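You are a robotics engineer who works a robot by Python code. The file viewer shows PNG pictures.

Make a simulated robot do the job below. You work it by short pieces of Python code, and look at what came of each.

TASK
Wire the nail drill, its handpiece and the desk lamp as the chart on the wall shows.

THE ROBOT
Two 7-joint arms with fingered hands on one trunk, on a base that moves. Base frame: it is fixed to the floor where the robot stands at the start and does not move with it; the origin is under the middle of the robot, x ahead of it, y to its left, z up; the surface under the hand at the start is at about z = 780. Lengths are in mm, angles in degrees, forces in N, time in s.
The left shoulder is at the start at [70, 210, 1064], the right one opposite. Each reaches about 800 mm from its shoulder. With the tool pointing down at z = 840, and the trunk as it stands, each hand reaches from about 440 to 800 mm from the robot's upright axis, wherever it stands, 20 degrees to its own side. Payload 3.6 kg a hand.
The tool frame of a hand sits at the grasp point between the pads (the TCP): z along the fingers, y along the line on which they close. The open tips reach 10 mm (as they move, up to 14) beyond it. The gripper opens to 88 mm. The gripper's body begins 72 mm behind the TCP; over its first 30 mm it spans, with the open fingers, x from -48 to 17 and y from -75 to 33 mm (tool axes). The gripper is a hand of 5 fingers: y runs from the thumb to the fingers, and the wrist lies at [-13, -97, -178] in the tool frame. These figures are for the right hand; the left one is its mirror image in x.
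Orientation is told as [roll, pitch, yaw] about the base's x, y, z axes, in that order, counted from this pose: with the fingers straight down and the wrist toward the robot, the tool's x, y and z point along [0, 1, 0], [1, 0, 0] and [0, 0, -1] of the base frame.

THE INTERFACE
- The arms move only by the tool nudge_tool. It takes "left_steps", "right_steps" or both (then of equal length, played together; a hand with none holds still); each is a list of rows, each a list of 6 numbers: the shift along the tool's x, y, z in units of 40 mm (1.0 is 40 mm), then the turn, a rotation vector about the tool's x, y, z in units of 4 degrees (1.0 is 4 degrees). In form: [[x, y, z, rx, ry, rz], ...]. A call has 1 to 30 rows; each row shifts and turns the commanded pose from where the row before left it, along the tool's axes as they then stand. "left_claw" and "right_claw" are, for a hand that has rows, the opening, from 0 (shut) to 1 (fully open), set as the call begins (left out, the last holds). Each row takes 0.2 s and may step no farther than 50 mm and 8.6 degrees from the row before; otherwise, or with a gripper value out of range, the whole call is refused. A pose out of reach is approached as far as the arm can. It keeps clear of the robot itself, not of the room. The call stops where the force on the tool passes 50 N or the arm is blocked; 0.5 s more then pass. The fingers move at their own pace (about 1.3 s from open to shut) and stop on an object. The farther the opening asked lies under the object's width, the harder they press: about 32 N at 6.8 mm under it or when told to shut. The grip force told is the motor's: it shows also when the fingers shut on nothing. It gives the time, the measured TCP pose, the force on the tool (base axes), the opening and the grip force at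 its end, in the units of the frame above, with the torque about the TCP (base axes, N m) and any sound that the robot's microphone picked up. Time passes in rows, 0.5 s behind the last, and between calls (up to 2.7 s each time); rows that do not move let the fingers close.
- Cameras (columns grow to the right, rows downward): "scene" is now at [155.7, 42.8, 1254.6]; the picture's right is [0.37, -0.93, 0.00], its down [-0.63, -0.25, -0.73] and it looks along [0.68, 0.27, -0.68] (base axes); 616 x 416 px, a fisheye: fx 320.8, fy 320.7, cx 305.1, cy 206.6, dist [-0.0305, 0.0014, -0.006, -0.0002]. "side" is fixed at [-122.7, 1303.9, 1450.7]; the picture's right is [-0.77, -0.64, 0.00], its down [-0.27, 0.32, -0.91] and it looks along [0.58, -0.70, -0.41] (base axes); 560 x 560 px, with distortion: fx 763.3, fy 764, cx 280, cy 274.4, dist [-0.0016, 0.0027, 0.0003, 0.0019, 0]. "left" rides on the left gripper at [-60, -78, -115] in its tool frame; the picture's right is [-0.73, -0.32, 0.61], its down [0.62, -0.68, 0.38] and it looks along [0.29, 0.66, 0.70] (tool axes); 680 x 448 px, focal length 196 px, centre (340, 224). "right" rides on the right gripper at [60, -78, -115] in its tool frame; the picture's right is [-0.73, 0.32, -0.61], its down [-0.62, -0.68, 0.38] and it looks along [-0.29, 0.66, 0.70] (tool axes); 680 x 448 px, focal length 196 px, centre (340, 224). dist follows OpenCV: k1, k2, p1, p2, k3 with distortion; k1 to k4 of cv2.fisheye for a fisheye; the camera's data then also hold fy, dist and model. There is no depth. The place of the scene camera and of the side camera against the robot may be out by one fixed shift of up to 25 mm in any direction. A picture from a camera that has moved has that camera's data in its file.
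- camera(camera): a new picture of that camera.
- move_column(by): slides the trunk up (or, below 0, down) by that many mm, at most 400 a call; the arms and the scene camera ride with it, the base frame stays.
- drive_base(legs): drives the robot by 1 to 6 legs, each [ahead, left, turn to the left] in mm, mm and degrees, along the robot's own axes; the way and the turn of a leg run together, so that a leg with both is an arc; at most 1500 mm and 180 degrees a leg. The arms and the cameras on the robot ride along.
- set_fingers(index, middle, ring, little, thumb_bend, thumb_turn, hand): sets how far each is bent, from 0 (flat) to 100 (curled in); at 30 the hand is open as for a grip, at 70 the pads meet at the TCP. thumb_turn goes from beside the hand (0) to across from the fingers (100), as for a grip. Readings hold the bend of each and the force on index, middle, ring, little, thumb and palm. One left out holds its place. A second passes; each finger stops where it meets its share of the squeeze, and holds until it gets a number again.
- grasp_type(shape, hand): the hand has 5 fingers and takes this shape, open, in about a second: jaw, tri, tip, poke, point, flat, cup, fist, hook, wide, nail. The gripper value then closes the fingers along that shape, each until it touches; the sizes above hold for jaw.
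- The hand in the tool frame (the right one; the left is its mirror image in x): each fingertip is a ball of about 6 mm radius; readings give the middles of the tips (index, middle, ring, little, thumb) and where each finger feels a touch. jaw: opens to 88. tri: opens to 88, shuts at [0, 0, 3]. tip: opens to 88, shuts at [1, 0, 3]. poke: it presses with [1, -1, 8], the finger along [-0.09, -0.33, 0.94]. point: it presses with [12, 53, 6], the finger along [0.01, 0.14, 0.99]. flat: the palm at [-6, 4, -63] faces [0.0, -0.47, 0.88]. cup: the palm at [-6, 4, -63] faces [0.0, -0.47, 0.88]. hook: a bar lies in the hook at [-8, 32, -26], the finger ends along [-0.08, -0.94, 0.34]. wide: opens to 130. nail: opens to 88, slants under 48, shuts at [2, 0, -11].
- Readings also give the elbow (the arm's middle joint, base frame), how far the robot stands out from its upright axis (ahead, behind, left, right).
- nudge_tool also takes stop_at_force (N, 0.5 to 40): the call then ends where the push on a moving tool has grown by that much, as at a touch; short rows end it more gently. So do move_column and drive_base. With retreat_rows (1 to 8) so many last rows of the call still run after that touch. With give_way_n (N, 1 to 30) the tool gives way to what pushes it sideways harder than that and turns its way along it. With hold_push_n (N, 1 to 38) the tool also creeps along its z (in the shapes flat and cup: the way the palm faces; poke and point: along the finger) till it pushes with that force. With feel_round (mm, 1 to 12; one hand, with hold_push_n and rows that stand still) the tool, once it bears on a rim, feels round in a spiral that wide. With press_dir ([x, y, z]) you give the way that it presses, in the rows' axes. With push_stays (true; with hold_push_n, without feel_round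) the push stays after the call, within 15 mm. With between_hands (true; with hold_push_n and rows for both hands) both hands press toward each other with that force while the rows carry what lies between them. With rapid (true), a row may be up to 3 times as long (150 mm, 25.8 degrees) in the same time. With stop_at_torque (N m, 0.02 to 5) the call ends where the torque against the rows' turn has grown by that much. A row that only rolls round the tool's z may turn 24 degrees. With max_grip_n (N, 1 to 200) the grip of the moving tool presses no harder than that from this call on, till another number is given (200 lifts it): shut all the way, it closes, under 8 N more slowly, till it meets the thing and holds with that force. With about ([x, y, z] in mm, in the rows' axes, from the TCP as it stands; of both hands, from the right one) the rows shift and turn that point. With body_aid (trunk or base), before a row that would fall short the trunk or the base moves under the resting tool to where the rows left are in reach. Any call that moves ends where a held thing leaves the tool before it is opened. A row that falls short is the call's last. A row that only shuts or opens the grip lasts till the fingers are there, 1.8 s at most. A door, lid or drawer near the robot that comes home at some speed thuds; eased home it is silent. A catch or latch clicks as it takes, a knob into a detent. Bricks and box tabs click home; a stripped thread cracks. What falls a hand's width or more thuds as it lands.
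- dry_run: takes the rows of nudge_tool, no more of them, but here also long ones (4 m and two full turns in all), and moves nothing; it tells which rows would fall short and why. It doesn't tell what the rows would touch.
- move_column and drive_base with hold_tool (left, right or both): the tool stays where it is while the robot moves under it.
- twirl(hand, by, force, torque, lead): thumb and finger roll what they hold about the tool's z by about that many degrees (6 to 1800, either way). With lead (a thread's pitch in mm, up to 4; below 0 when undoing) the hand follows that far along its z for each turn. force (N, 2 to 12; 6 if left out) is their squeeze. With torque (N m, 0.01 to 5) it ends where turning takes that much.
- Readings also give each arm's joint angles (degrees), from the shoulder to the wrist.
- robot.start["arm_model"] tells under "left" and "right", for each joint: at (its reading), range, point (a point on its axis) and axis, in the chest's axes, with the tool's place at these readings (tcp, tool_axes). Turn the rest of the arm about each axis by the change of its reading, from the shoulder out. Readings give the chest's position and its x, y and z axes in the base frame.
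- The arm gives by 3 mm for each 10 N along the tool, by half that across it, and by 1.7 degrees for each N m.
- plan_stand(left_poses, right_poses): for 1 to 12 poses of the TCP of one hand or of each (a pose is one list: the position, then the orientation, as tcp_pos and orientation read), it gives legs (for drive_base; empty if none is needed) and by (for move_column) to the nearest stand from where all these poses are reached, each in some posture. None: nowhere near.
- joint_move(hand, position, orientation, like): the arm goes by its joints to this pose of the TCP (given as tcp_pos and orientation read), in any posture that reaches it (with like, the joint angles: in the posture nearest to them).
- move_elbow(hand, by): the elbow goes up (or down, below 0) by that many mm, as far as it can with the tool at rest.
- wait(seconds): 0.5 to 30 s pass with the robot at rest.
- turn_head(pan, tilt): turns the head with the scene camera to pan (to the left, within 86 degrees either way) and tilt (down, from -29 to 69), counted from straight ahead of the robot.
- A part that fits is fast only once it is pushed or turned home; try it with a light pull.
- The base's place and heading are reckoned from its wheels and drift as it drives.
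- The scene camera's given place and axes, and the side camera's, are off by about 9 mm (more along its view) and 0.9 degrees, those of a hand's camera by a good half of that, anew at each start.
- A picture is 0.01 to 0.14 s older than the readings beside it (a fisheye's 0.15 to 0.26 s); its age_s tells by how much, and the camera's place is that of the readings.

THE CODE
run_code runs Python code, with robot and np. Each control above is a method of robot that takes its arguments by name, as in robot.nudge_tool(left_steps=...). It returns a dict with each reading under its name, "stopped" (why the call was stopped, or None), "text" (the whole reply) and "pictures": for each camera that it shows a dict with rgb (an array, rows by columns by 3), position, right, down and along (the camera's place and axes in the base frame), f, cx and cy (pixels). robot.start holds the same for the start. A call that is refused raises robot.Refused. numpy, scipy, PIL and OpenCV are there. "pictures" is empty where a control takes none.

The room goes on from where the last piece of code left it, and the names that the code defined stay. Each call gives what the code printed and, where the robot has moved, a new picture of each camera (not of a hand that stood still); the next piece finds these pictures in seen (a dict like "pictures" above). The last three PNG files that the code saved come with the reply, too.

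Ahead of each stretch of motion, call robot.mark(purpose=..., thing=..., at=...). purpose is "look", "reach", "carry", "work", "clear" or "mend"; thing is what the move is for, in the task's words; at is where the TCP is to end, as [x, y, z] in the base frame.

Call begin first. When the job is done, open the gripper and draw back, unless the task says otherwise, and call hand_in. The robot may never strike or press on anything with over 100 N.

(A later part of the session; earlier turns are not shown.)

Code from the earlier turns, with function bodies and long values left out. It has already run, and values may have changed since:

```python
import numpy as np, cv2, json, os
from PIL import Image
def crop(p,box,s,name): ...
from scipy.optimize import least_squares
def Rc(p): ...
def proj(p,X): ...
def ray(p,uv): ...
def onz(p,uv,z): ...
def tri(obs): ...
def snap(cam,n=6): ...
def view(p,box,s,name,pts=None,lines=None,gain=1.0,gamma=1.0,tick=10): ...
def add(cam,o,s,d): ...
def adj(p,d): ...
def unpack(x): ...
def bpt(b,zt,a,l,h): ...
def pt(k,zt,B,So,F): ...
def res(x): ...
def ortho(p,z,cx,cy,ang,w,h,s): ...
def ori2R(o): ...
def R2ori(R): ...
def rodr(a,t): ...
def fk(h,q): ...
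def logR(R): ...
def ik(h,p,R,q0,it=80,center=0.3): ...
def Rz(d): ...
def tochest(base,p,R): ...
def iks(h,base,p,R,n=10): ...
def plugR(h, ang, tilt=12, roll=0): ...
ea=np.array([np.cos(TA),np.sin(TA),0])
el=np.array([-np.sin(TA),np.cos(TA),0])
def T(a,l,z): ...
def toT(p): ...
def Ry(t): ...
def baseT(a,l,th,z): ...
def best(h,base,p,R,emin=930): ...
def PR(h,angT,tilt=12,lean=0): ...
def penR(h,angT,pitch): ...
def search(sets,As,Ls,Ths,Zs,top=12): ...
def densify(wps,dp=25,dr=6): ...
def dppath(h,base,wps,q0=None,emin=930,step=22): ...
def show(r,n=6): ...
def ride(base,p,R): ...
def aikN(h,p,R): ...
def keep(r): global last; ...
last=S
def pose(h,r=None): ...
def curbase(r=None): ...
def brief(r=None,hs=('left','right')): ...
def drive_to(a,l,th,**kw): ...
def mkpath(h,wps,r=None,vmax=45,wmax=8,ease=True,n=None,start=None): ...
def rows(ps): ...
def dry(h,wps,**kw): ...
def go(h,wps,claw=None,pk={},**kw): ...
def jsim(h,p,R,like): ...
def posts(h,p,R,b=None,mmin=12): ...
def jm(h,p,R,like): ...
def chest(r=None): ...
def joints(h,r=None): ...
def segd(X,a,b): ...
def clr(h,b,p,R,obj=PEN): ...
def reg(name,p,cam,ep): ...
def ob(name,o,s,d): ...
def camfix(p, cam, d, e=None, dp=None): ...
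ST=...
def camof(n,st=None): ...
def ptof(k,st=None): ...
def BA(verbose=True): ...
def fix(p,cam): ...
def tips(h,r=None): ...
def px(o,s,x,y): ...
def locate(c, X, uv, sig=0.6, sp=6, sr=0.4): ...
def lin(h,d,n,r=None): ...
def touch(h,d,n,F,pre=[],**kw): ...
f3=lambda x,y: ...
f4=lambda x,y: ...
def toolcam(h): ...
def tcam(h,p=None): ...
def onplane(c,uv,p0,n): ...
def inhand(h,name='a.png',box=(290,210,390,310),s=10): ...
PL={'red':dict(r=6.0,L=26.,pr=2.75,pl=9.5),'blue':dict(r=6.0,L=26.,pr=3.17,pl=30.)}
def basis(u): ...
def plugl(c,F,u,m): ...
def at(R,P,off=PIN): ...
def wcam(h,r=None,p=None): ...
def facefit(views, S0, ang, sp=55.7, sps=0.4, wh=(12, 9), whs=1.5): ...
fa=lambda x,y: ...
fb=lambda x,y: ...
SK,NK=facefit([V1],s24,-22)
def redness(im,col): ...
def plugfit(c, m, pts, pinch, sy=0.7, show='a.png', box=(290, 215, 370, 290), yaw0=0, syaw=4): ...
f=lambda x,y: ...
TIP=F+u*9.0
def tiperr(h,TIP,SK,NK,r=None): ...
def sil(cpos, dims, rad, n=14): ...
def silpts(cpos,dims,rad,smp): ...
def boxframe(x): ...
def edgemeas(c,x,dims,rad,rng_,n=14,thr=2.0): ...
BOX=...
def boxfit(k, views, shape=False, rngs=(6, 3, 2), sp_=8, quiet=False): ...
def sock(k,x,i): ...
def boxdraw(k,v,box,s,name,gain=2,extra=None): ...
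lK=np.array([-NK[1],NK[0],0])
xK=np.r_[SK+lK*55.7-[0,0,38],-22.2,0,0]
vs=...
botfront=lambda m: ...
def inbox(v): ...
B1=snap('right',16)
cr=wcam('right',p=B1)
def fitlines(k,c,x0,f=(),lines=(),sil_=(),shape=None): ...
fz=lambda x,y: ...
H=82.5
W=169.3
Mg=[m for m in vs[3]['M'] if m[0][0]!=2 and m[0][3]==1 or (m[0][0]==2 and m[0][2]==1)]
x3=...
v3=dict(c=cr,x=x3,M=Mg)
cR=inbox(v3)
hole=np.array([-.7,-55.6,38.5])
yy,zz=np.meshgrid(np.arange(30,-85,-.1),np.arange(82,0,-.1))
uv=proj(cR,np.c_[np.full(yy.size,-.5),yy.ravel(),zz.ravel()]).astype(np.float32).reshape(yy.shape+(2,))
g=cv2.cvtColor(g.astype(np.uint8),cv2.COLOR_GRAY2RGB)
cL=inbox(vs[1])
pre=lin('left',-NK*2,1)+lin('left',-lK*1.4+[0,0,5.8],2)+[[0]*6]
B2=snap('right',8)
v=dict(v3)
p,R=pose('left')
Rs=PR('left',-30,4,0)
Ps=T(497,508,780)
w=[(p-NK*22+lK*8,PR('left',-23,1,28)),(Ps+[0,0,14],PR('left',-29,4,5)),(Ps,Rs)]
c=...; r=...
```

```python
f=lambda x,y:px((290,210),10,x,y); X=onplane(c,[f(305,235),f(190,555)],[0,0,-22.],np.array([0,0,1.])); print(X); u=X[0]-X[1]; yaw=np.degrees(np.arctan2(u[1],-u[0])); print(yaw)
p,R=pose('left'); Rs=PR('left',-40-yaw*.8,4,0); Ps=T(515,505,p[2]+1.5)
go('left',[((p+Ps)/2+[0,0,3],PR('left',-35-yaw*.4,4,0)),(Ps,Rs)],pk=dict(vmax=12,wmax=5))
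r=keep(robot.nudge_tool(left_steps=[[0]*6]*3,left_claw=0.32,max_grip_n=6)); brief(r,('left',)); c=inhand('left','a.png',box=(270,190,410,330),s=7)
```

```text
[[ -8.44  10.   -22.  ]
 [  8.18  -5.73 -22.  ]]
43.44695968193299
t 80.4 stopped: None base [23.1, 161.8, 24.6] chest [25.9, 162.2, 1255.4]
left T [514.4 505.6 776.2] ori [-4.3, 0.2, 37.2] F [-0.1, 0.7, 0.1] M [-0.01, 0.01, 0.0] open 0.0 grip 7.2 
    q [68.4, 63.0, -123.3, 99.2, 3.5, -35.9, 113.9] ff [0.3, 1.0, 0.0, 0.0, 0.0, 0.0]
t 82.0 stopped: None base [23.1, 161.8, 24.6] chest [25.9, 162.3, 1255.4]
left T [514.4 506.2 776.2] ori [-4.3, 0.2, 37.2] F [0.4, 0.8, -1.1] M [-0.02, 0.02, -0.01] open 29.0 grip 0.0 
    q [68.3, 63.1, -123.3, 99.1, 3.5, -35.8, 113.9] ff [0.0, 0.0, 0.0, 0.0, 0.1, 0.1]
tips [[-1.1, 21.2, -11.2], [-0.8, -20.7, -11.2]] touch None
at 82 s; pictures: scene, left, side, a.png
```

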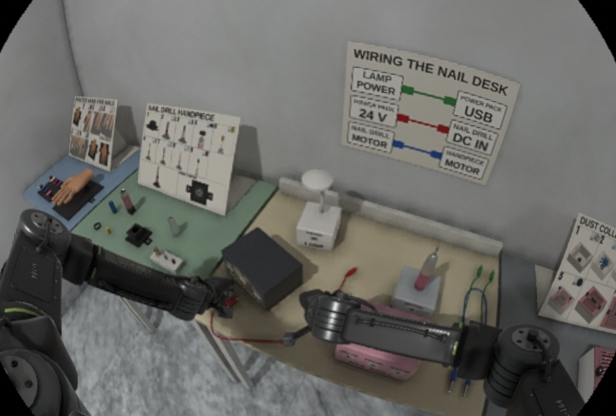

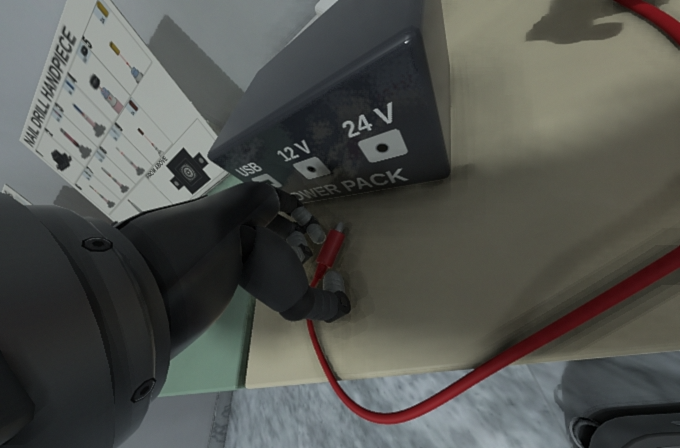

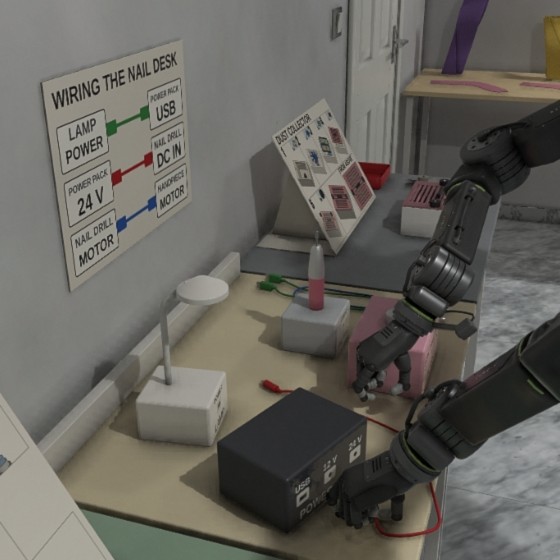

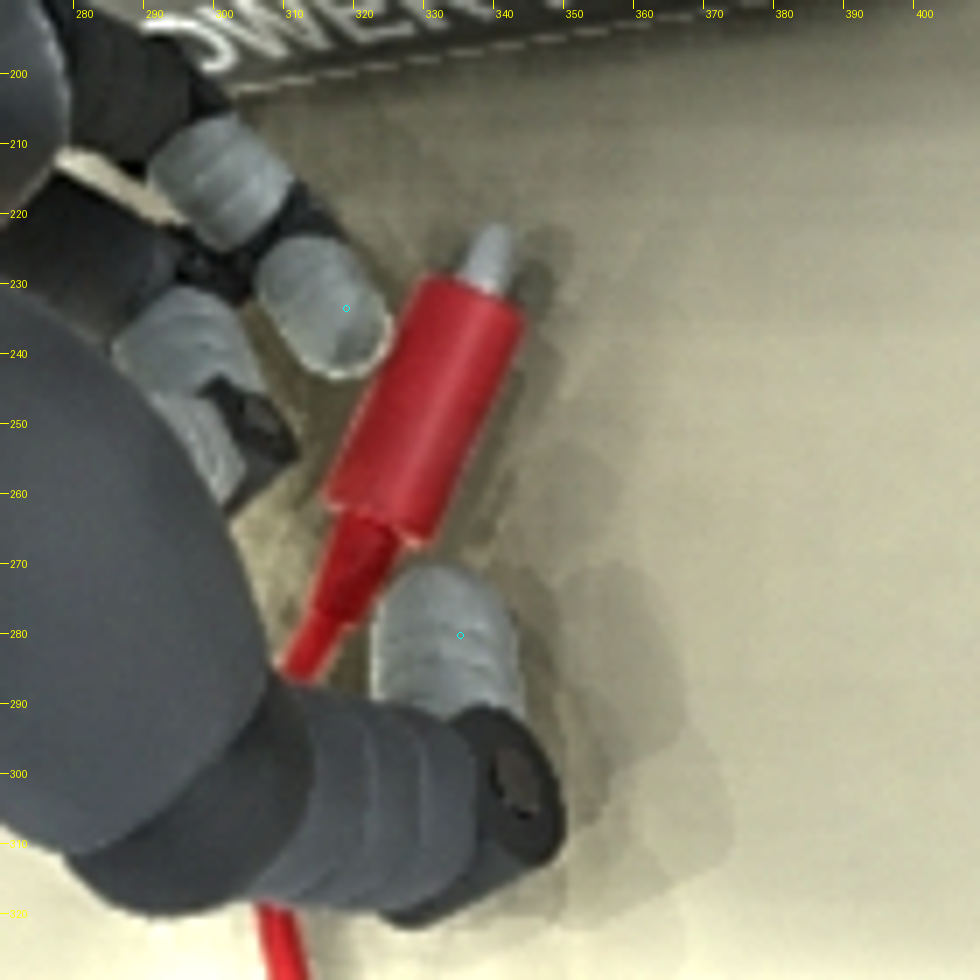

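```python
A11=snap('left',8); cw=wcam('left',p=A11); r11=last
view(cw,(270,85,470,215),7,'a.png',gain=2.6,gamma=.8,tick=10)
f=lambda x,y:px((270,190),7,x,y); p,R=pose('left')
for zz in(783,786):
    X=onz(cw,[f(497,225),f(472,297),f(380,517)],zz); u=X[1]-X[2]; print(toT(X).round(1).tolist(),np.linalg.norm(u),np.degrees(np.arctan2(u@el,u@ea)))
v11=dict(c=cw,x=vs[1]['x'].copy(),f=[(-1,'c',np.array([381.5,147.])),(0,'c',np.array([311.,167.]))]); boxfit('K',[v11],rngs=(5,3,2)); boxdraw('K',v11,(195,0,470,215),5,'b.png',2.6)
```

```text
[[540.1, 493.6, 783.0], [532.5, 497.9, 783.0], [511.4, 512.0, 783.0]] 25.39962389014679 -33.790177455024015
[[537.7, 492.0, 786.0], [530.2, 496.2, 786.0], [509.7, 509.9, 786.0]] 24.69464393187559 -33.79017745502394
 view 0 n 56 [568.64 492.71 779.69] [-22.25   0.16   0.46] sd [0.25 0.15 0.2  0.1 ]
at 82 s; pictures: a.png, b.png
```

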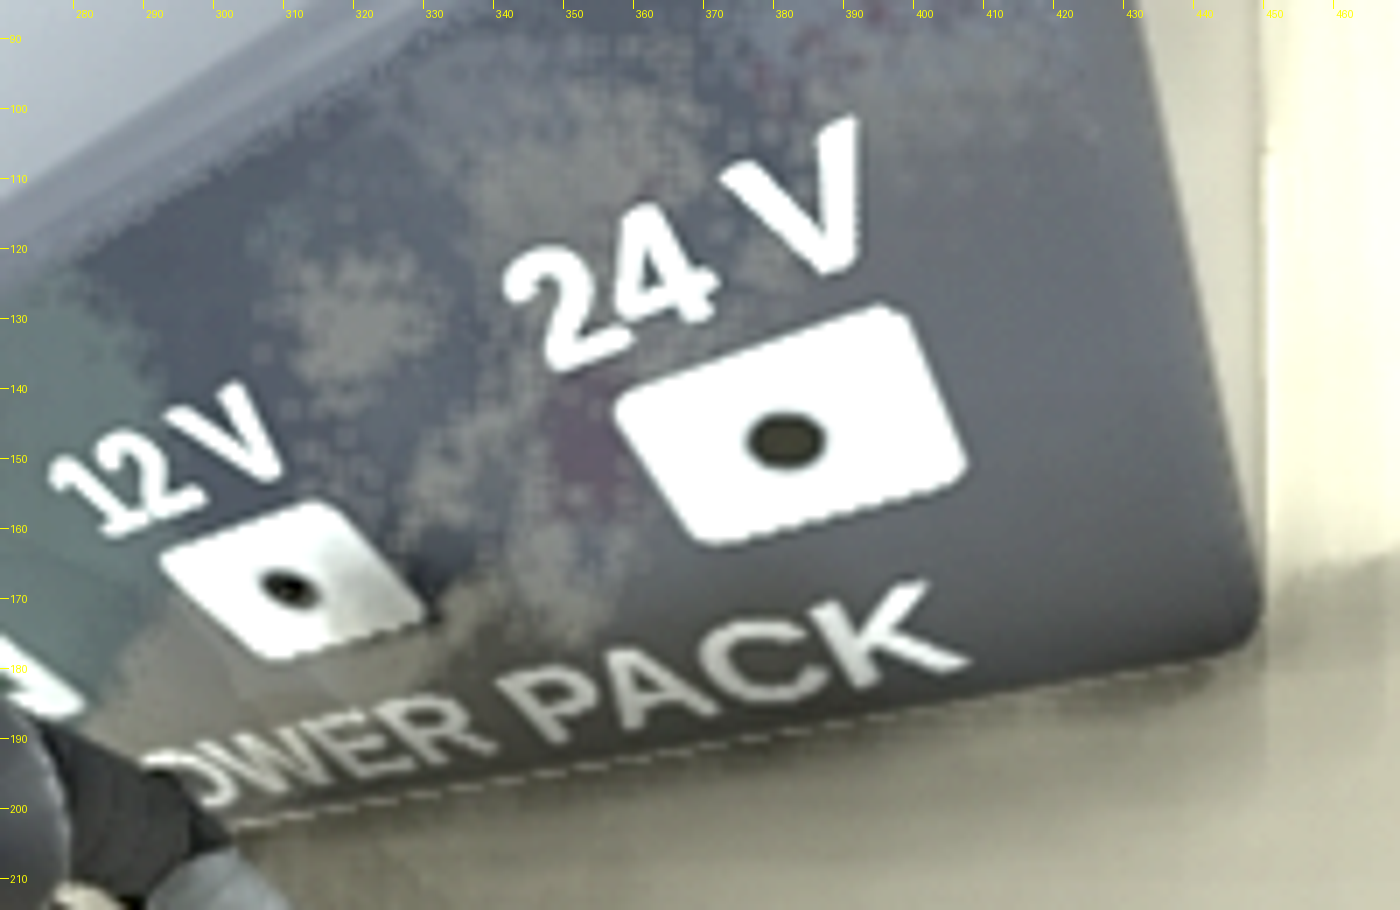

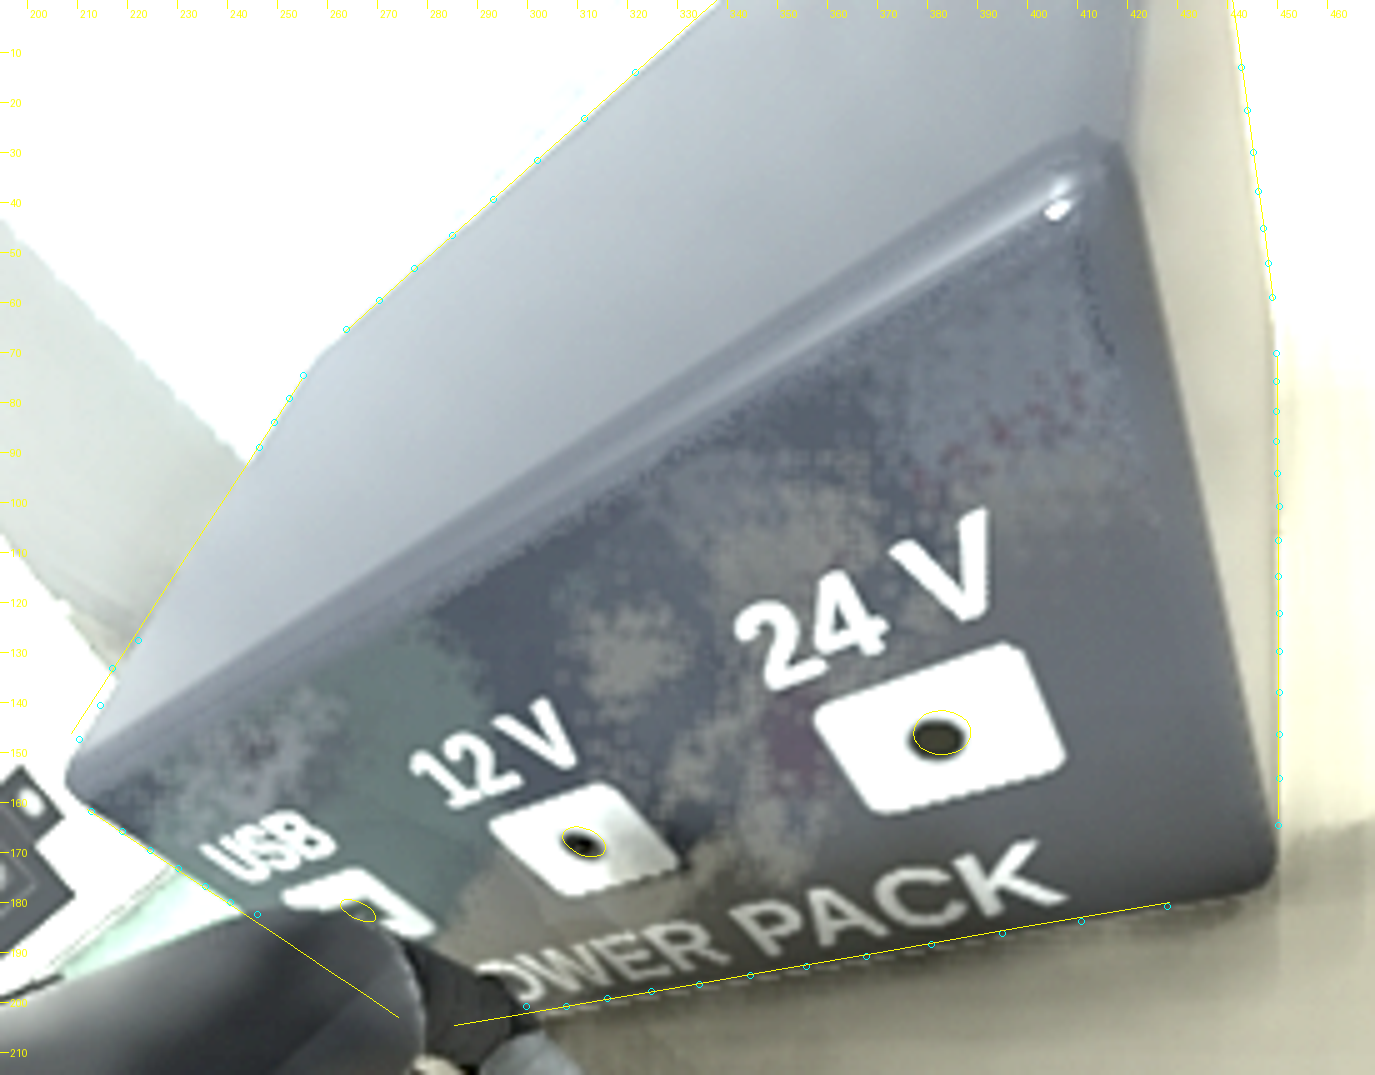

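```python
u=u/np.linalg.norm(u); Rg=PR('left',-34,6,0); PIN=np.array([-1.5,-0.8,-11.3]); tg=X[1]-17*u
robot.mark(purpose='mend',thing='red lead',at=at(Rg,tg)[0].tolist())
go('left',[at(Rg,tg+[0,0,4],PIN)],pk=dict(wmax=6))
r=touch('left',[0,0,-8],9,1.8); c=inhand('left','a.png',box=(270,190,410,330),s=7)
```

```text
t 84.4 stopped: None base [23.1, 161.8, 24.6] chest [26.1, 162.2, 1255.6]
left T [515.7 504.9 778.6] ori [-5.9, -0.2, 77.7] F [1.4, 0.4, 0.3] M [0.0, -0.02, 0.0] open 28.9 grip 0.2 
    q [62.8, 56.1, -114.0, 100.2, 19.8, -66.2, 136.2] ff [0.0, 0.1, 0.0, 0.0, 0.0, 0.1]
t 86.4 stopped: stopped in row 7 (left hand): the force on the tool changed by as much as was asked; the commanded pose now lies on the row's line, as far along as the tool got base [23.1, 161.8, 24.6] chest [26.1, 162.1, 1255.6]
left T [515.6 505.5 775.5] ori [-5.9, -0.1, 77.7] F [-0.1, -0.6, -0.2] M [-0.01, -0.01, -0.04] open 28.8 grip 0.0 
    q [62.3, 55.8, -113.8, 99.4, 19.6, -65.7, 136.3] ff [0.3, 0.0, 0.0, 0.0, 0.2, 0.0]
tips [[-0.2, 19.4, -11.0], [-0.8, -21.4, -12.8]] touch None
at 86 s; pictures: scene, left, side, a.png
```

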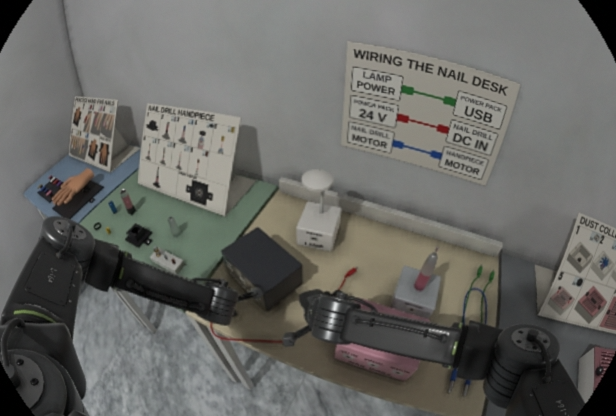

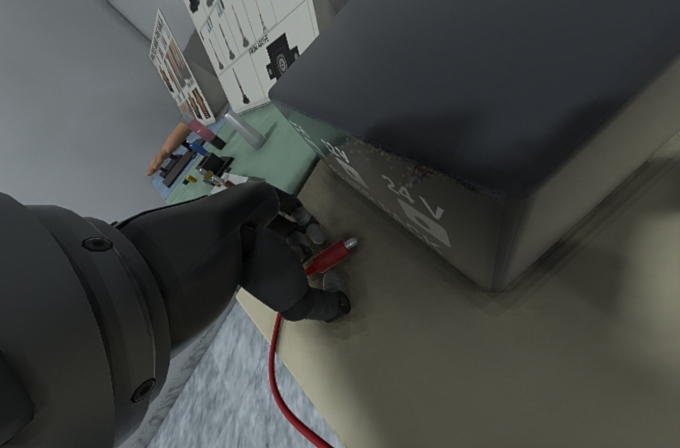

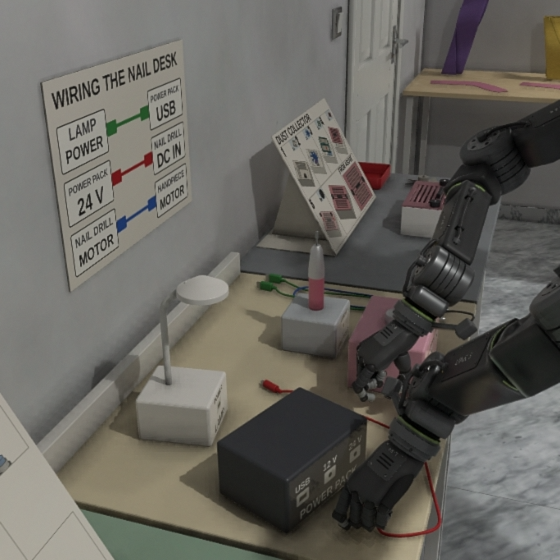

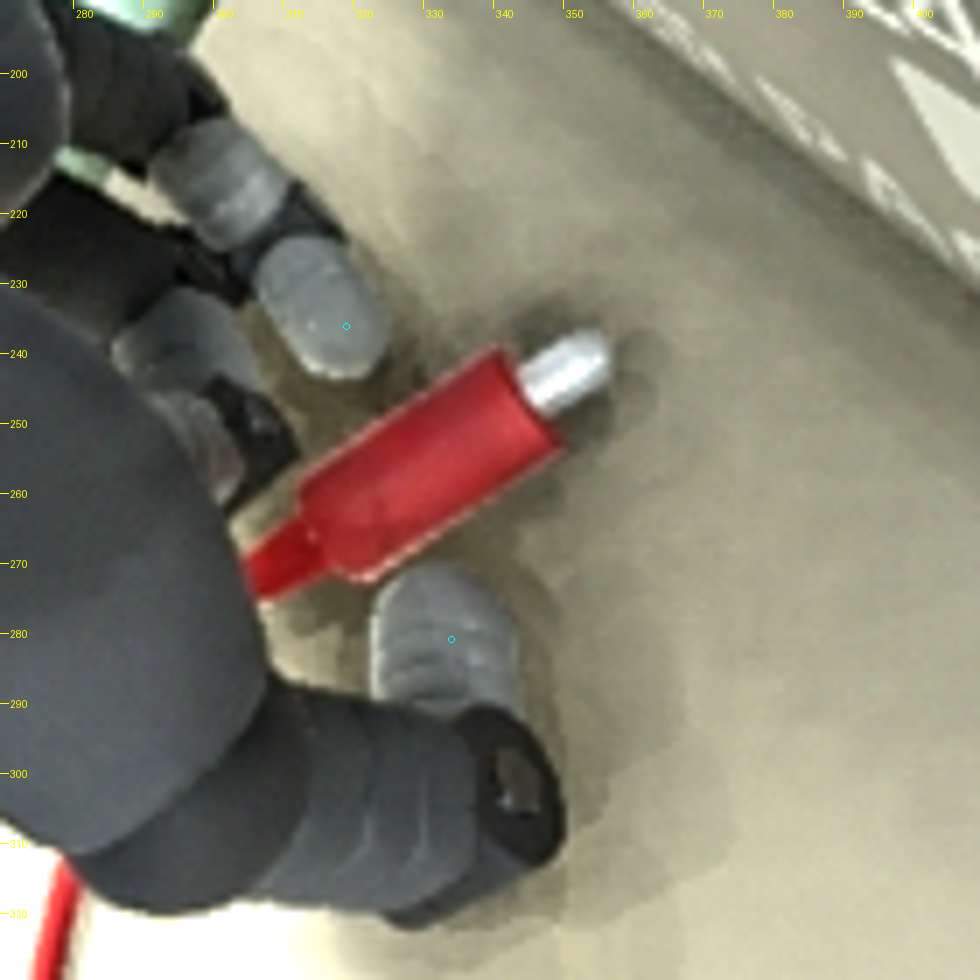

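```python
r=keep(robot.nudge_tool(left_steps=lin('left',[0,0,.7],1)+[[0]*6]*2,left_claw=0,max_grip_n=6)); brief(r,('left',)); inhand('left','a.png')
r=keep(robot.nudge_tool(left_steps=lin('left',[0,0,12],2)+[[0]*6]*5)); brief(r,('left',)); c=inhand('left','b.png')
```

```text
t 87.6 stopped: None base [23.1, 161.8, 24.6] chest [26.0, 161.9, 1255.7]
left T [515.8 505.  776. ] ori [-5.9, -0.1, 77.7] F [0.3, 0.5, 0.9] M [0.0, 0.02, 0.02] open 8.4 grip 5.8 
    q [62.3, 55.8, -113.8, 99.5, 19.6, -65.8, 136.3] ff [1.8, 0.0, 0.1, 0.0, 2.1, 0.0]
tips [[-3.2, 8.7, -10.1], [-1.5, -13.4, -11.0]] touch [[-4.0, 4.7, -10.9], None, None, None, [-0.7, -8.0, -11.1]]
t 89.4 stopped: None base [23.1, 161.8, 24.6] chest [26.1, 162.2, 1255.6]
left T [515.3 506.  788.4] ori [-5.9, -0.1, 77.7] F [-0.1, 0.4, -0.2] M [0.01, 0.0, 0.0] open 7.4 grip 6.3 
    q [63.3, 57.2, -113.2, 101.9, 20.3, -67.1, 135.2] ff [5.3, 0.0, 0.0, 0.1, 5.3, 0.0]
tips [[-3.2, 7.2, -12.4], [-1.9, -13.2, -11.7]] touch [[-3.2, 4.0, -10.6], None, None, None, [-2.6, -9.1, -12.1]]
at 89 s; pictures: scene, left, side, a.png, b.png
```

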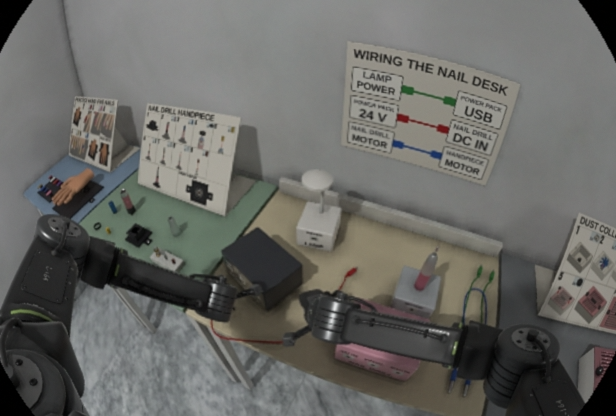

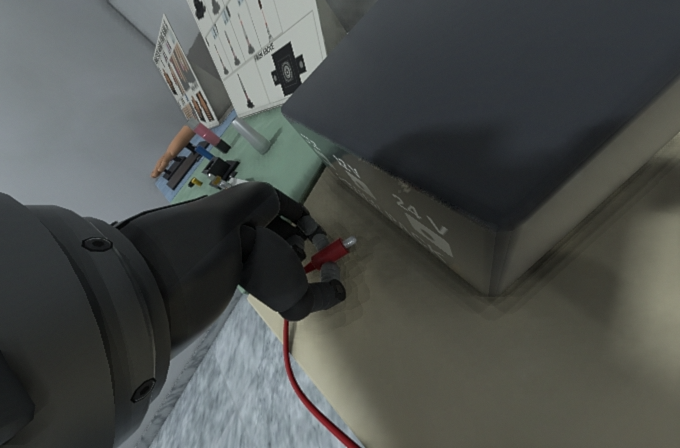

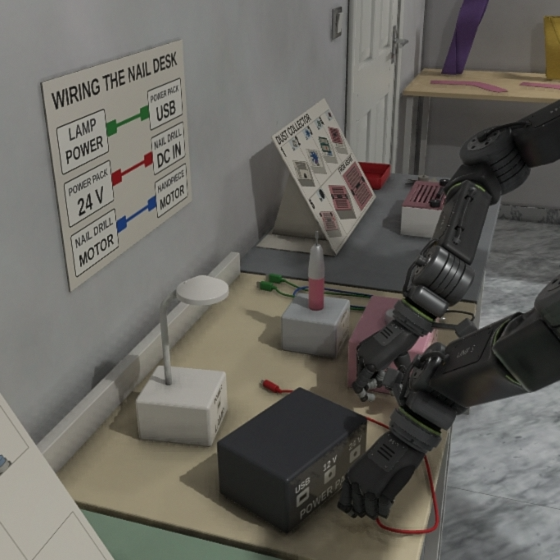

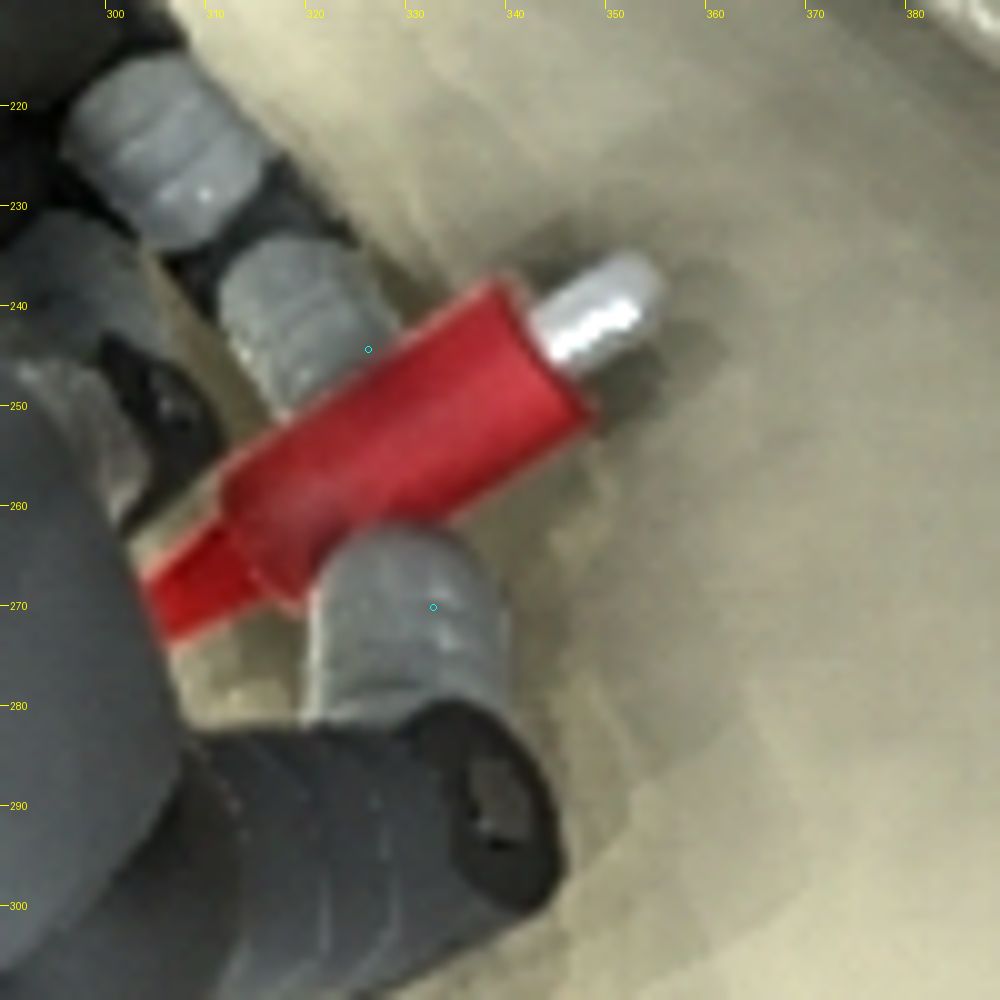

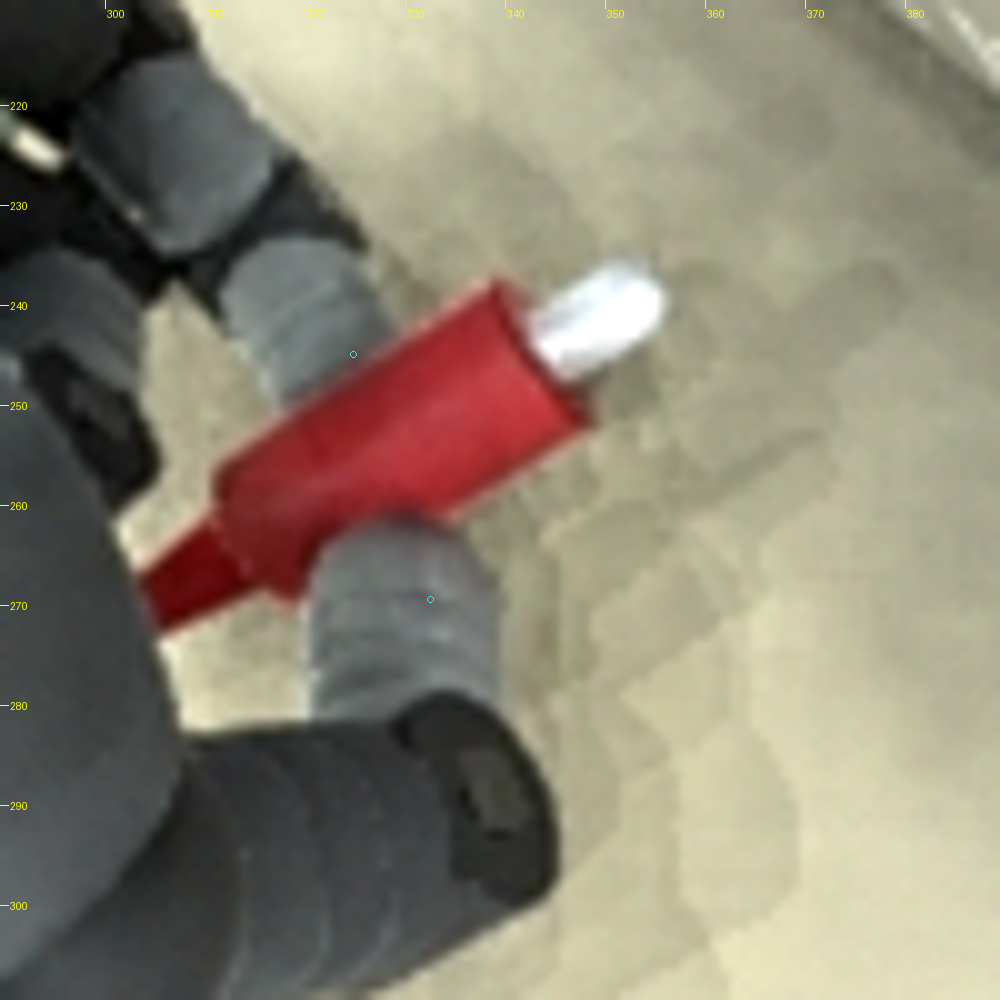

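```python
f=lambda x,y:px((290,210),10,x,y); PL['red'].update(r=6.1,L=25.5,pl=9.3)
X=onplane(c,[f(657,282),f(548,350),f(252,553)],[0,-1.8,0],np.array([0,1.,0])); print(X); u=(X[1]-X[2])/np.linalg.norm(X[1]-X[2]); print(u)
TIP=X[0]; tip_px=f(657,282); front_px=f(548,350)
SK,NK=sock('K',vs[1]['x'],-1); Ri=PR('left',-22.2,7,35); p,R=pose('left')
w=[(T(505,478,803),PR('left',-27,6.5,18)),at(Ri,SK-NK*14,TIP),at(Ri,SK-NK*5.5,TIP)]
robot.mark(purpose='carry',thing='red lead',at=at(Ri,SK,TIP)[0].tolist())
go('left',w,pk=dict(vmax=18,wmax=6)); tiperr('left',TIP,SK,NK); brief(None,('right',))
B2=snap('right',8); v=dict(v3); v['c']=dict(cr); v['c']['rgb']=B2['rgb']; boxdraw('K',v,(245,80,325,160),13,'a.png',2.6)
c=inhand('left','b.png')
```

```text
[[-25.01  -1.8   -8.23]
 [-16.32  -1.8   -9.94]
 [  9.7   -1.8  -13.16]]
[-0.99 -0.    0.12]
t 91.6 stopped: None base [23.1, 161.8, 24.6] chest [26.8, 162.8, 1254.3]
left T [513.  444.9 805.5] ori [-6.8, 35.0, 89.8] F [-0.6, -0.3, 0.2] M [-0.01, 0.01, -0.03] open 7.4 grip 6.1 
    q [67.2, 59.0, -106.7, 95.8, 66.8, -51.6, 116.1] ff [5.2, 0.0, 0.0, 0.0, 4.9, 0.0]
tip: depth -5.5 left 0.1 up 0.3
t 91.6 stopped: None base [23.1, 161.8, 24.6] chest [26.8, 162.8, 1254.3]
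right T [537.6 302.5 823.6] ori [0.0, -0.1, 61.8] F [-0.5, 0.6, 0.1] M [0.0, 0.01, 0.02] open 24.7 grip 0.0 
    q [60.5, 3.8, -101.5, 80.2, 27.7, -51.2, 63.2] ff [0.0, 0.0, 0.0, 0.1, 0.0, 0.0]
tips [[-3.2, 7.2, -12.4], [-1.9, -13.2, -11.7]] touch [[-3.8, 3.8, -10.7], None, None, None, [-1.9, -9.9, -11.6]]
at 92 s; pictures: scene, left, side, a.png, b.png
```

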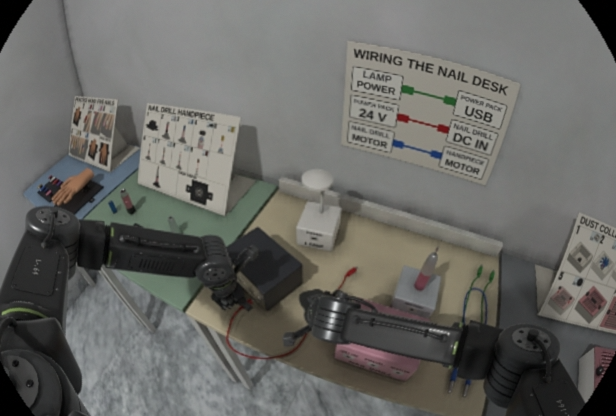

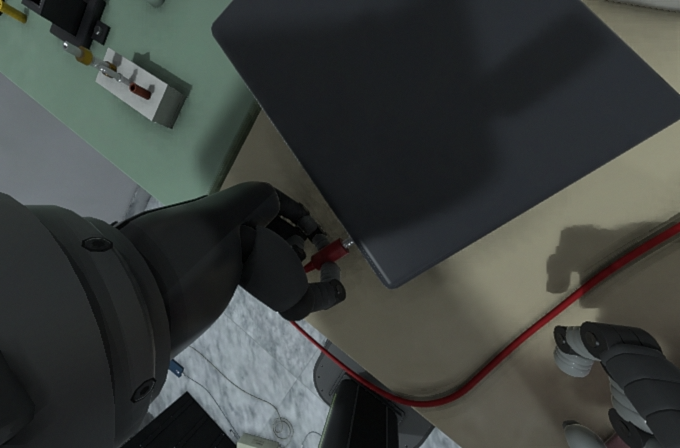

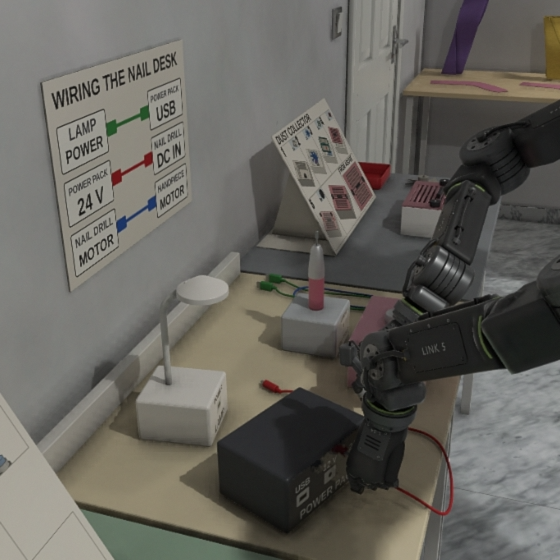

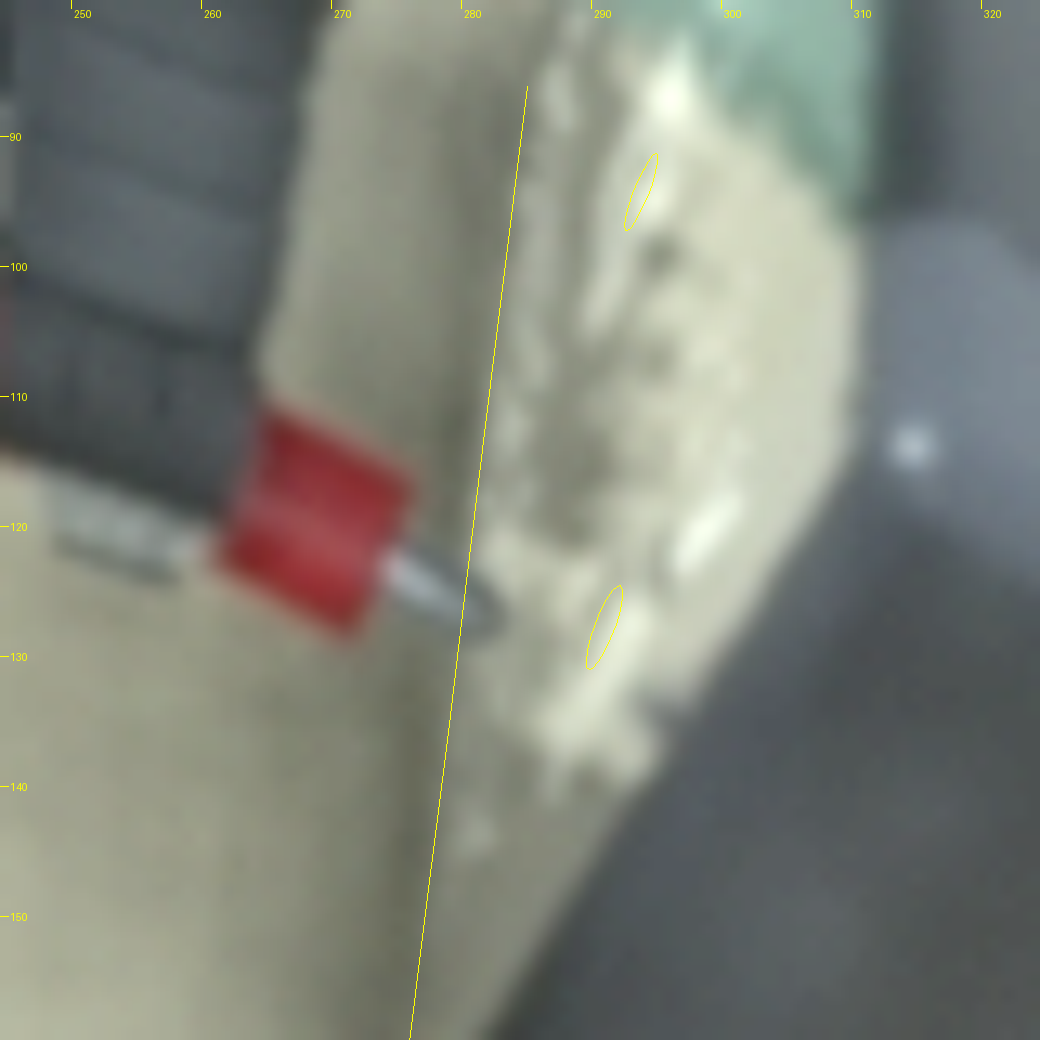

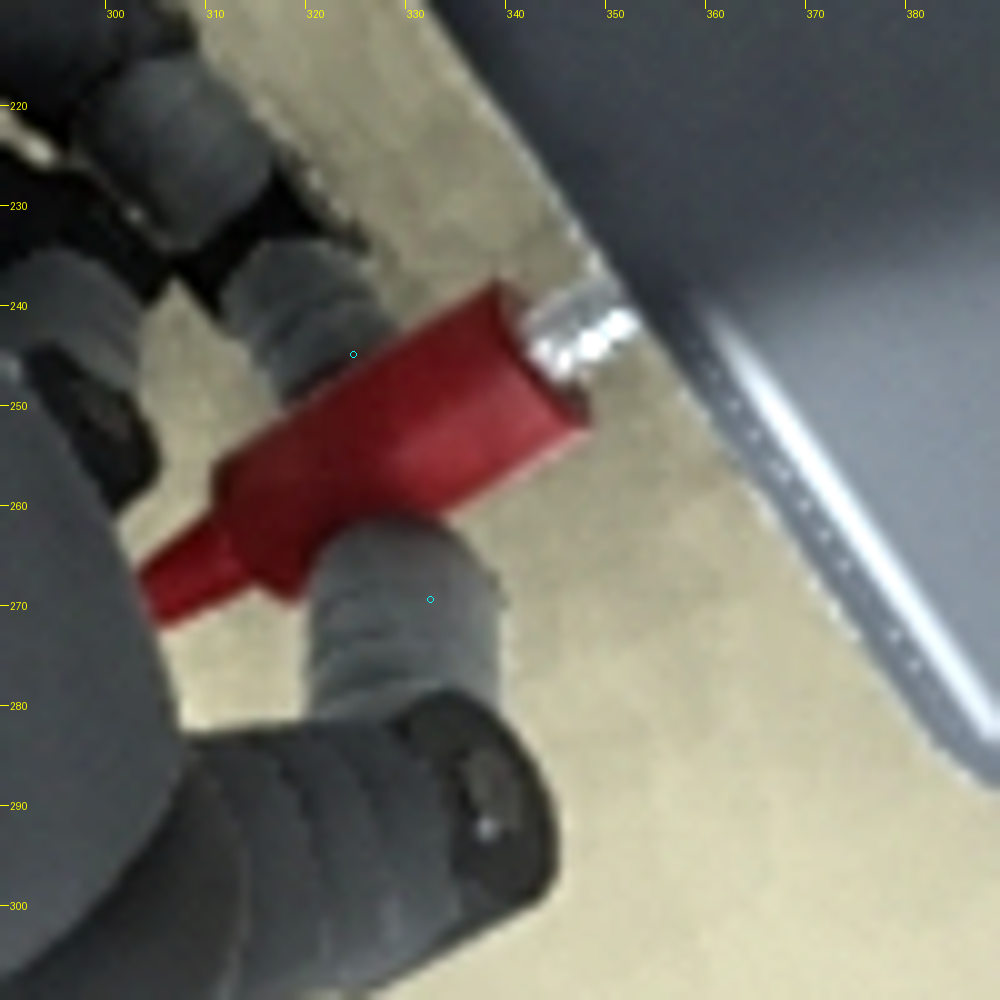

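```python
vL=dict(c=wcam('left',p=c),x=vs[1]['x'].copy()); boxfit('K',[vL],rngs=(5,3,2)); cL=inbox(vL)
def stereo(cL,cR,prs,hole,vL,h='left'):
    out=[]
    for nm,a,b_ in prs:
        X,e=tri([(cL,np.array(a)),(cR,np.array(b_))]); O,Q=boxframe(vL['x']); p,R=pose(h); print(nm,'depth,left,up',X-hole,e,'tool',R.T@(O+Q@X-p)); out.append(X)
    return out
Xs=stereo(cL,cR,[('tip',tip_px,fz(505,622)),('front',front_px,fz(380,560))],hole,vL)
yy,zz=np.meshgrid(np.arange(30,-85,-.1),np.arange(82,0,-.1)); uv=proj(cR,np.c_[np.full(yy.size,-.5),yy.ravel(),zz.ravel()]).astype(np.float32).reshape(yy.shape+(2,))
g=cv2.remap(B2['rgb'].astype(np.float32).mean(2),uv[...,0],uv[...,1],cv2.INTER_CUBIC); g=np.clip((g-35)/50,0,1)*255; g=cv2.cvtColor(g.astype(np.uint8),cv2.COLOR_GRAY2RGB)
for y0 in(0,-55.6): cv2.circle(g,(int((30-y0)*10),int((82-38.5)*10)),32,(255,255,0),1); cv2.rectangle(g,(int((30-y0-12)*10),int((82-38.5-8.6)*10)),(int((30-y0+12)*10),int((82-38.5+8.6)*10)),(255,255,0),1)
Image.fromarray(g).save('b.png')
```

```text
view 0 n 33 [562.9  489.39 777.15] [-22.     0.11  -0.03] sd [0.26 0.19 0.29 0.08]
tip depth,left,up [-5.58  0.69 -4.19] [[0.3, -0.1], [-0.2, -0.2]] tool [-24.04   0.71  -4.83]
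front depth,left,up [-14.96   1.11  -4.84] [[0.3, -0.1], [-0.2, -0.2]] tool [-14.68   1.44  -5.65]
at 92 s; pictures: b.png
```

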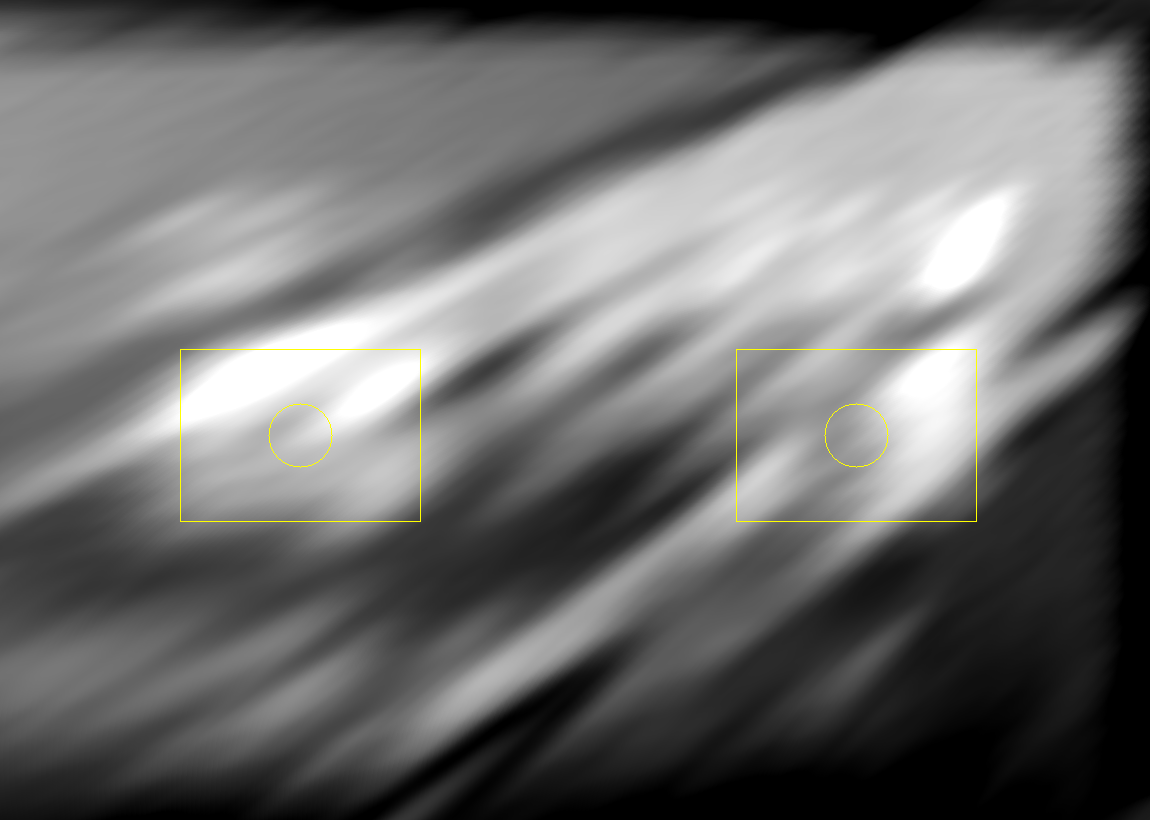

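```python
ST['cal']['left']=ST['cal']['left']+[.15,-.65,-4.95,0,0,0]
p0=pose('left')[0]; robot.mark(purpose='work',thing='red lead',at=(p0+NK*15+[0,0,4]).tolist())
r=touch('left',NK*11,12,2.5,pre=lin('left',-lK*.3+[0,0,4.2]+NK*1,2)); d=pose('left')[0]-p0; print('moved',d@NK,d@lK,d[2],[l for l in r['text'].split('\n') if 'heard' in l])
def rview(name='a.png'):
    B2=snap('right',6); v=dict(v3); v['c']=dict(cr); v['c']['rgb']=B2['rgb']; boxdraw('K',v,(245,80,325,160),13,name,2.6)
rview(); c=inhand('left','b.png')
```

```text
t 94.5 stopped: stopped in row 12 (left hand): the force on the tool changed by as much as was asked; the commanded pose now lies on the row's line, as far along as the tool got base [23.1, 161.8, 24.6] chest [25.5, 163.2, 1255.4]
left T [520.  442.1 809.5] ori [-6.9, 35.0, 89.8] F [-2.1, 0.0, -0.1] M [-0.02, -0.06, 0.02] open 7.4 grip 6.1 
    q [67.6, 58.1, -106.1, 95.1, 67.4, -52.5, 115.9] ff [4.7, 0.0, 0.1, 0.0, 4.9, 0.0]
moved 7.496438432646812 0.056157076576525335 4.0 []
tips [[-3.2, 7.2, -12.4], [-1.9, -13.2, -11.7]] touch [[-3.1, 3.8, -11.7], None, None, None, [-1.7, -8.9, -12.5]]
at 94 s; pictures: scene, left, side, a.png, b.png
```

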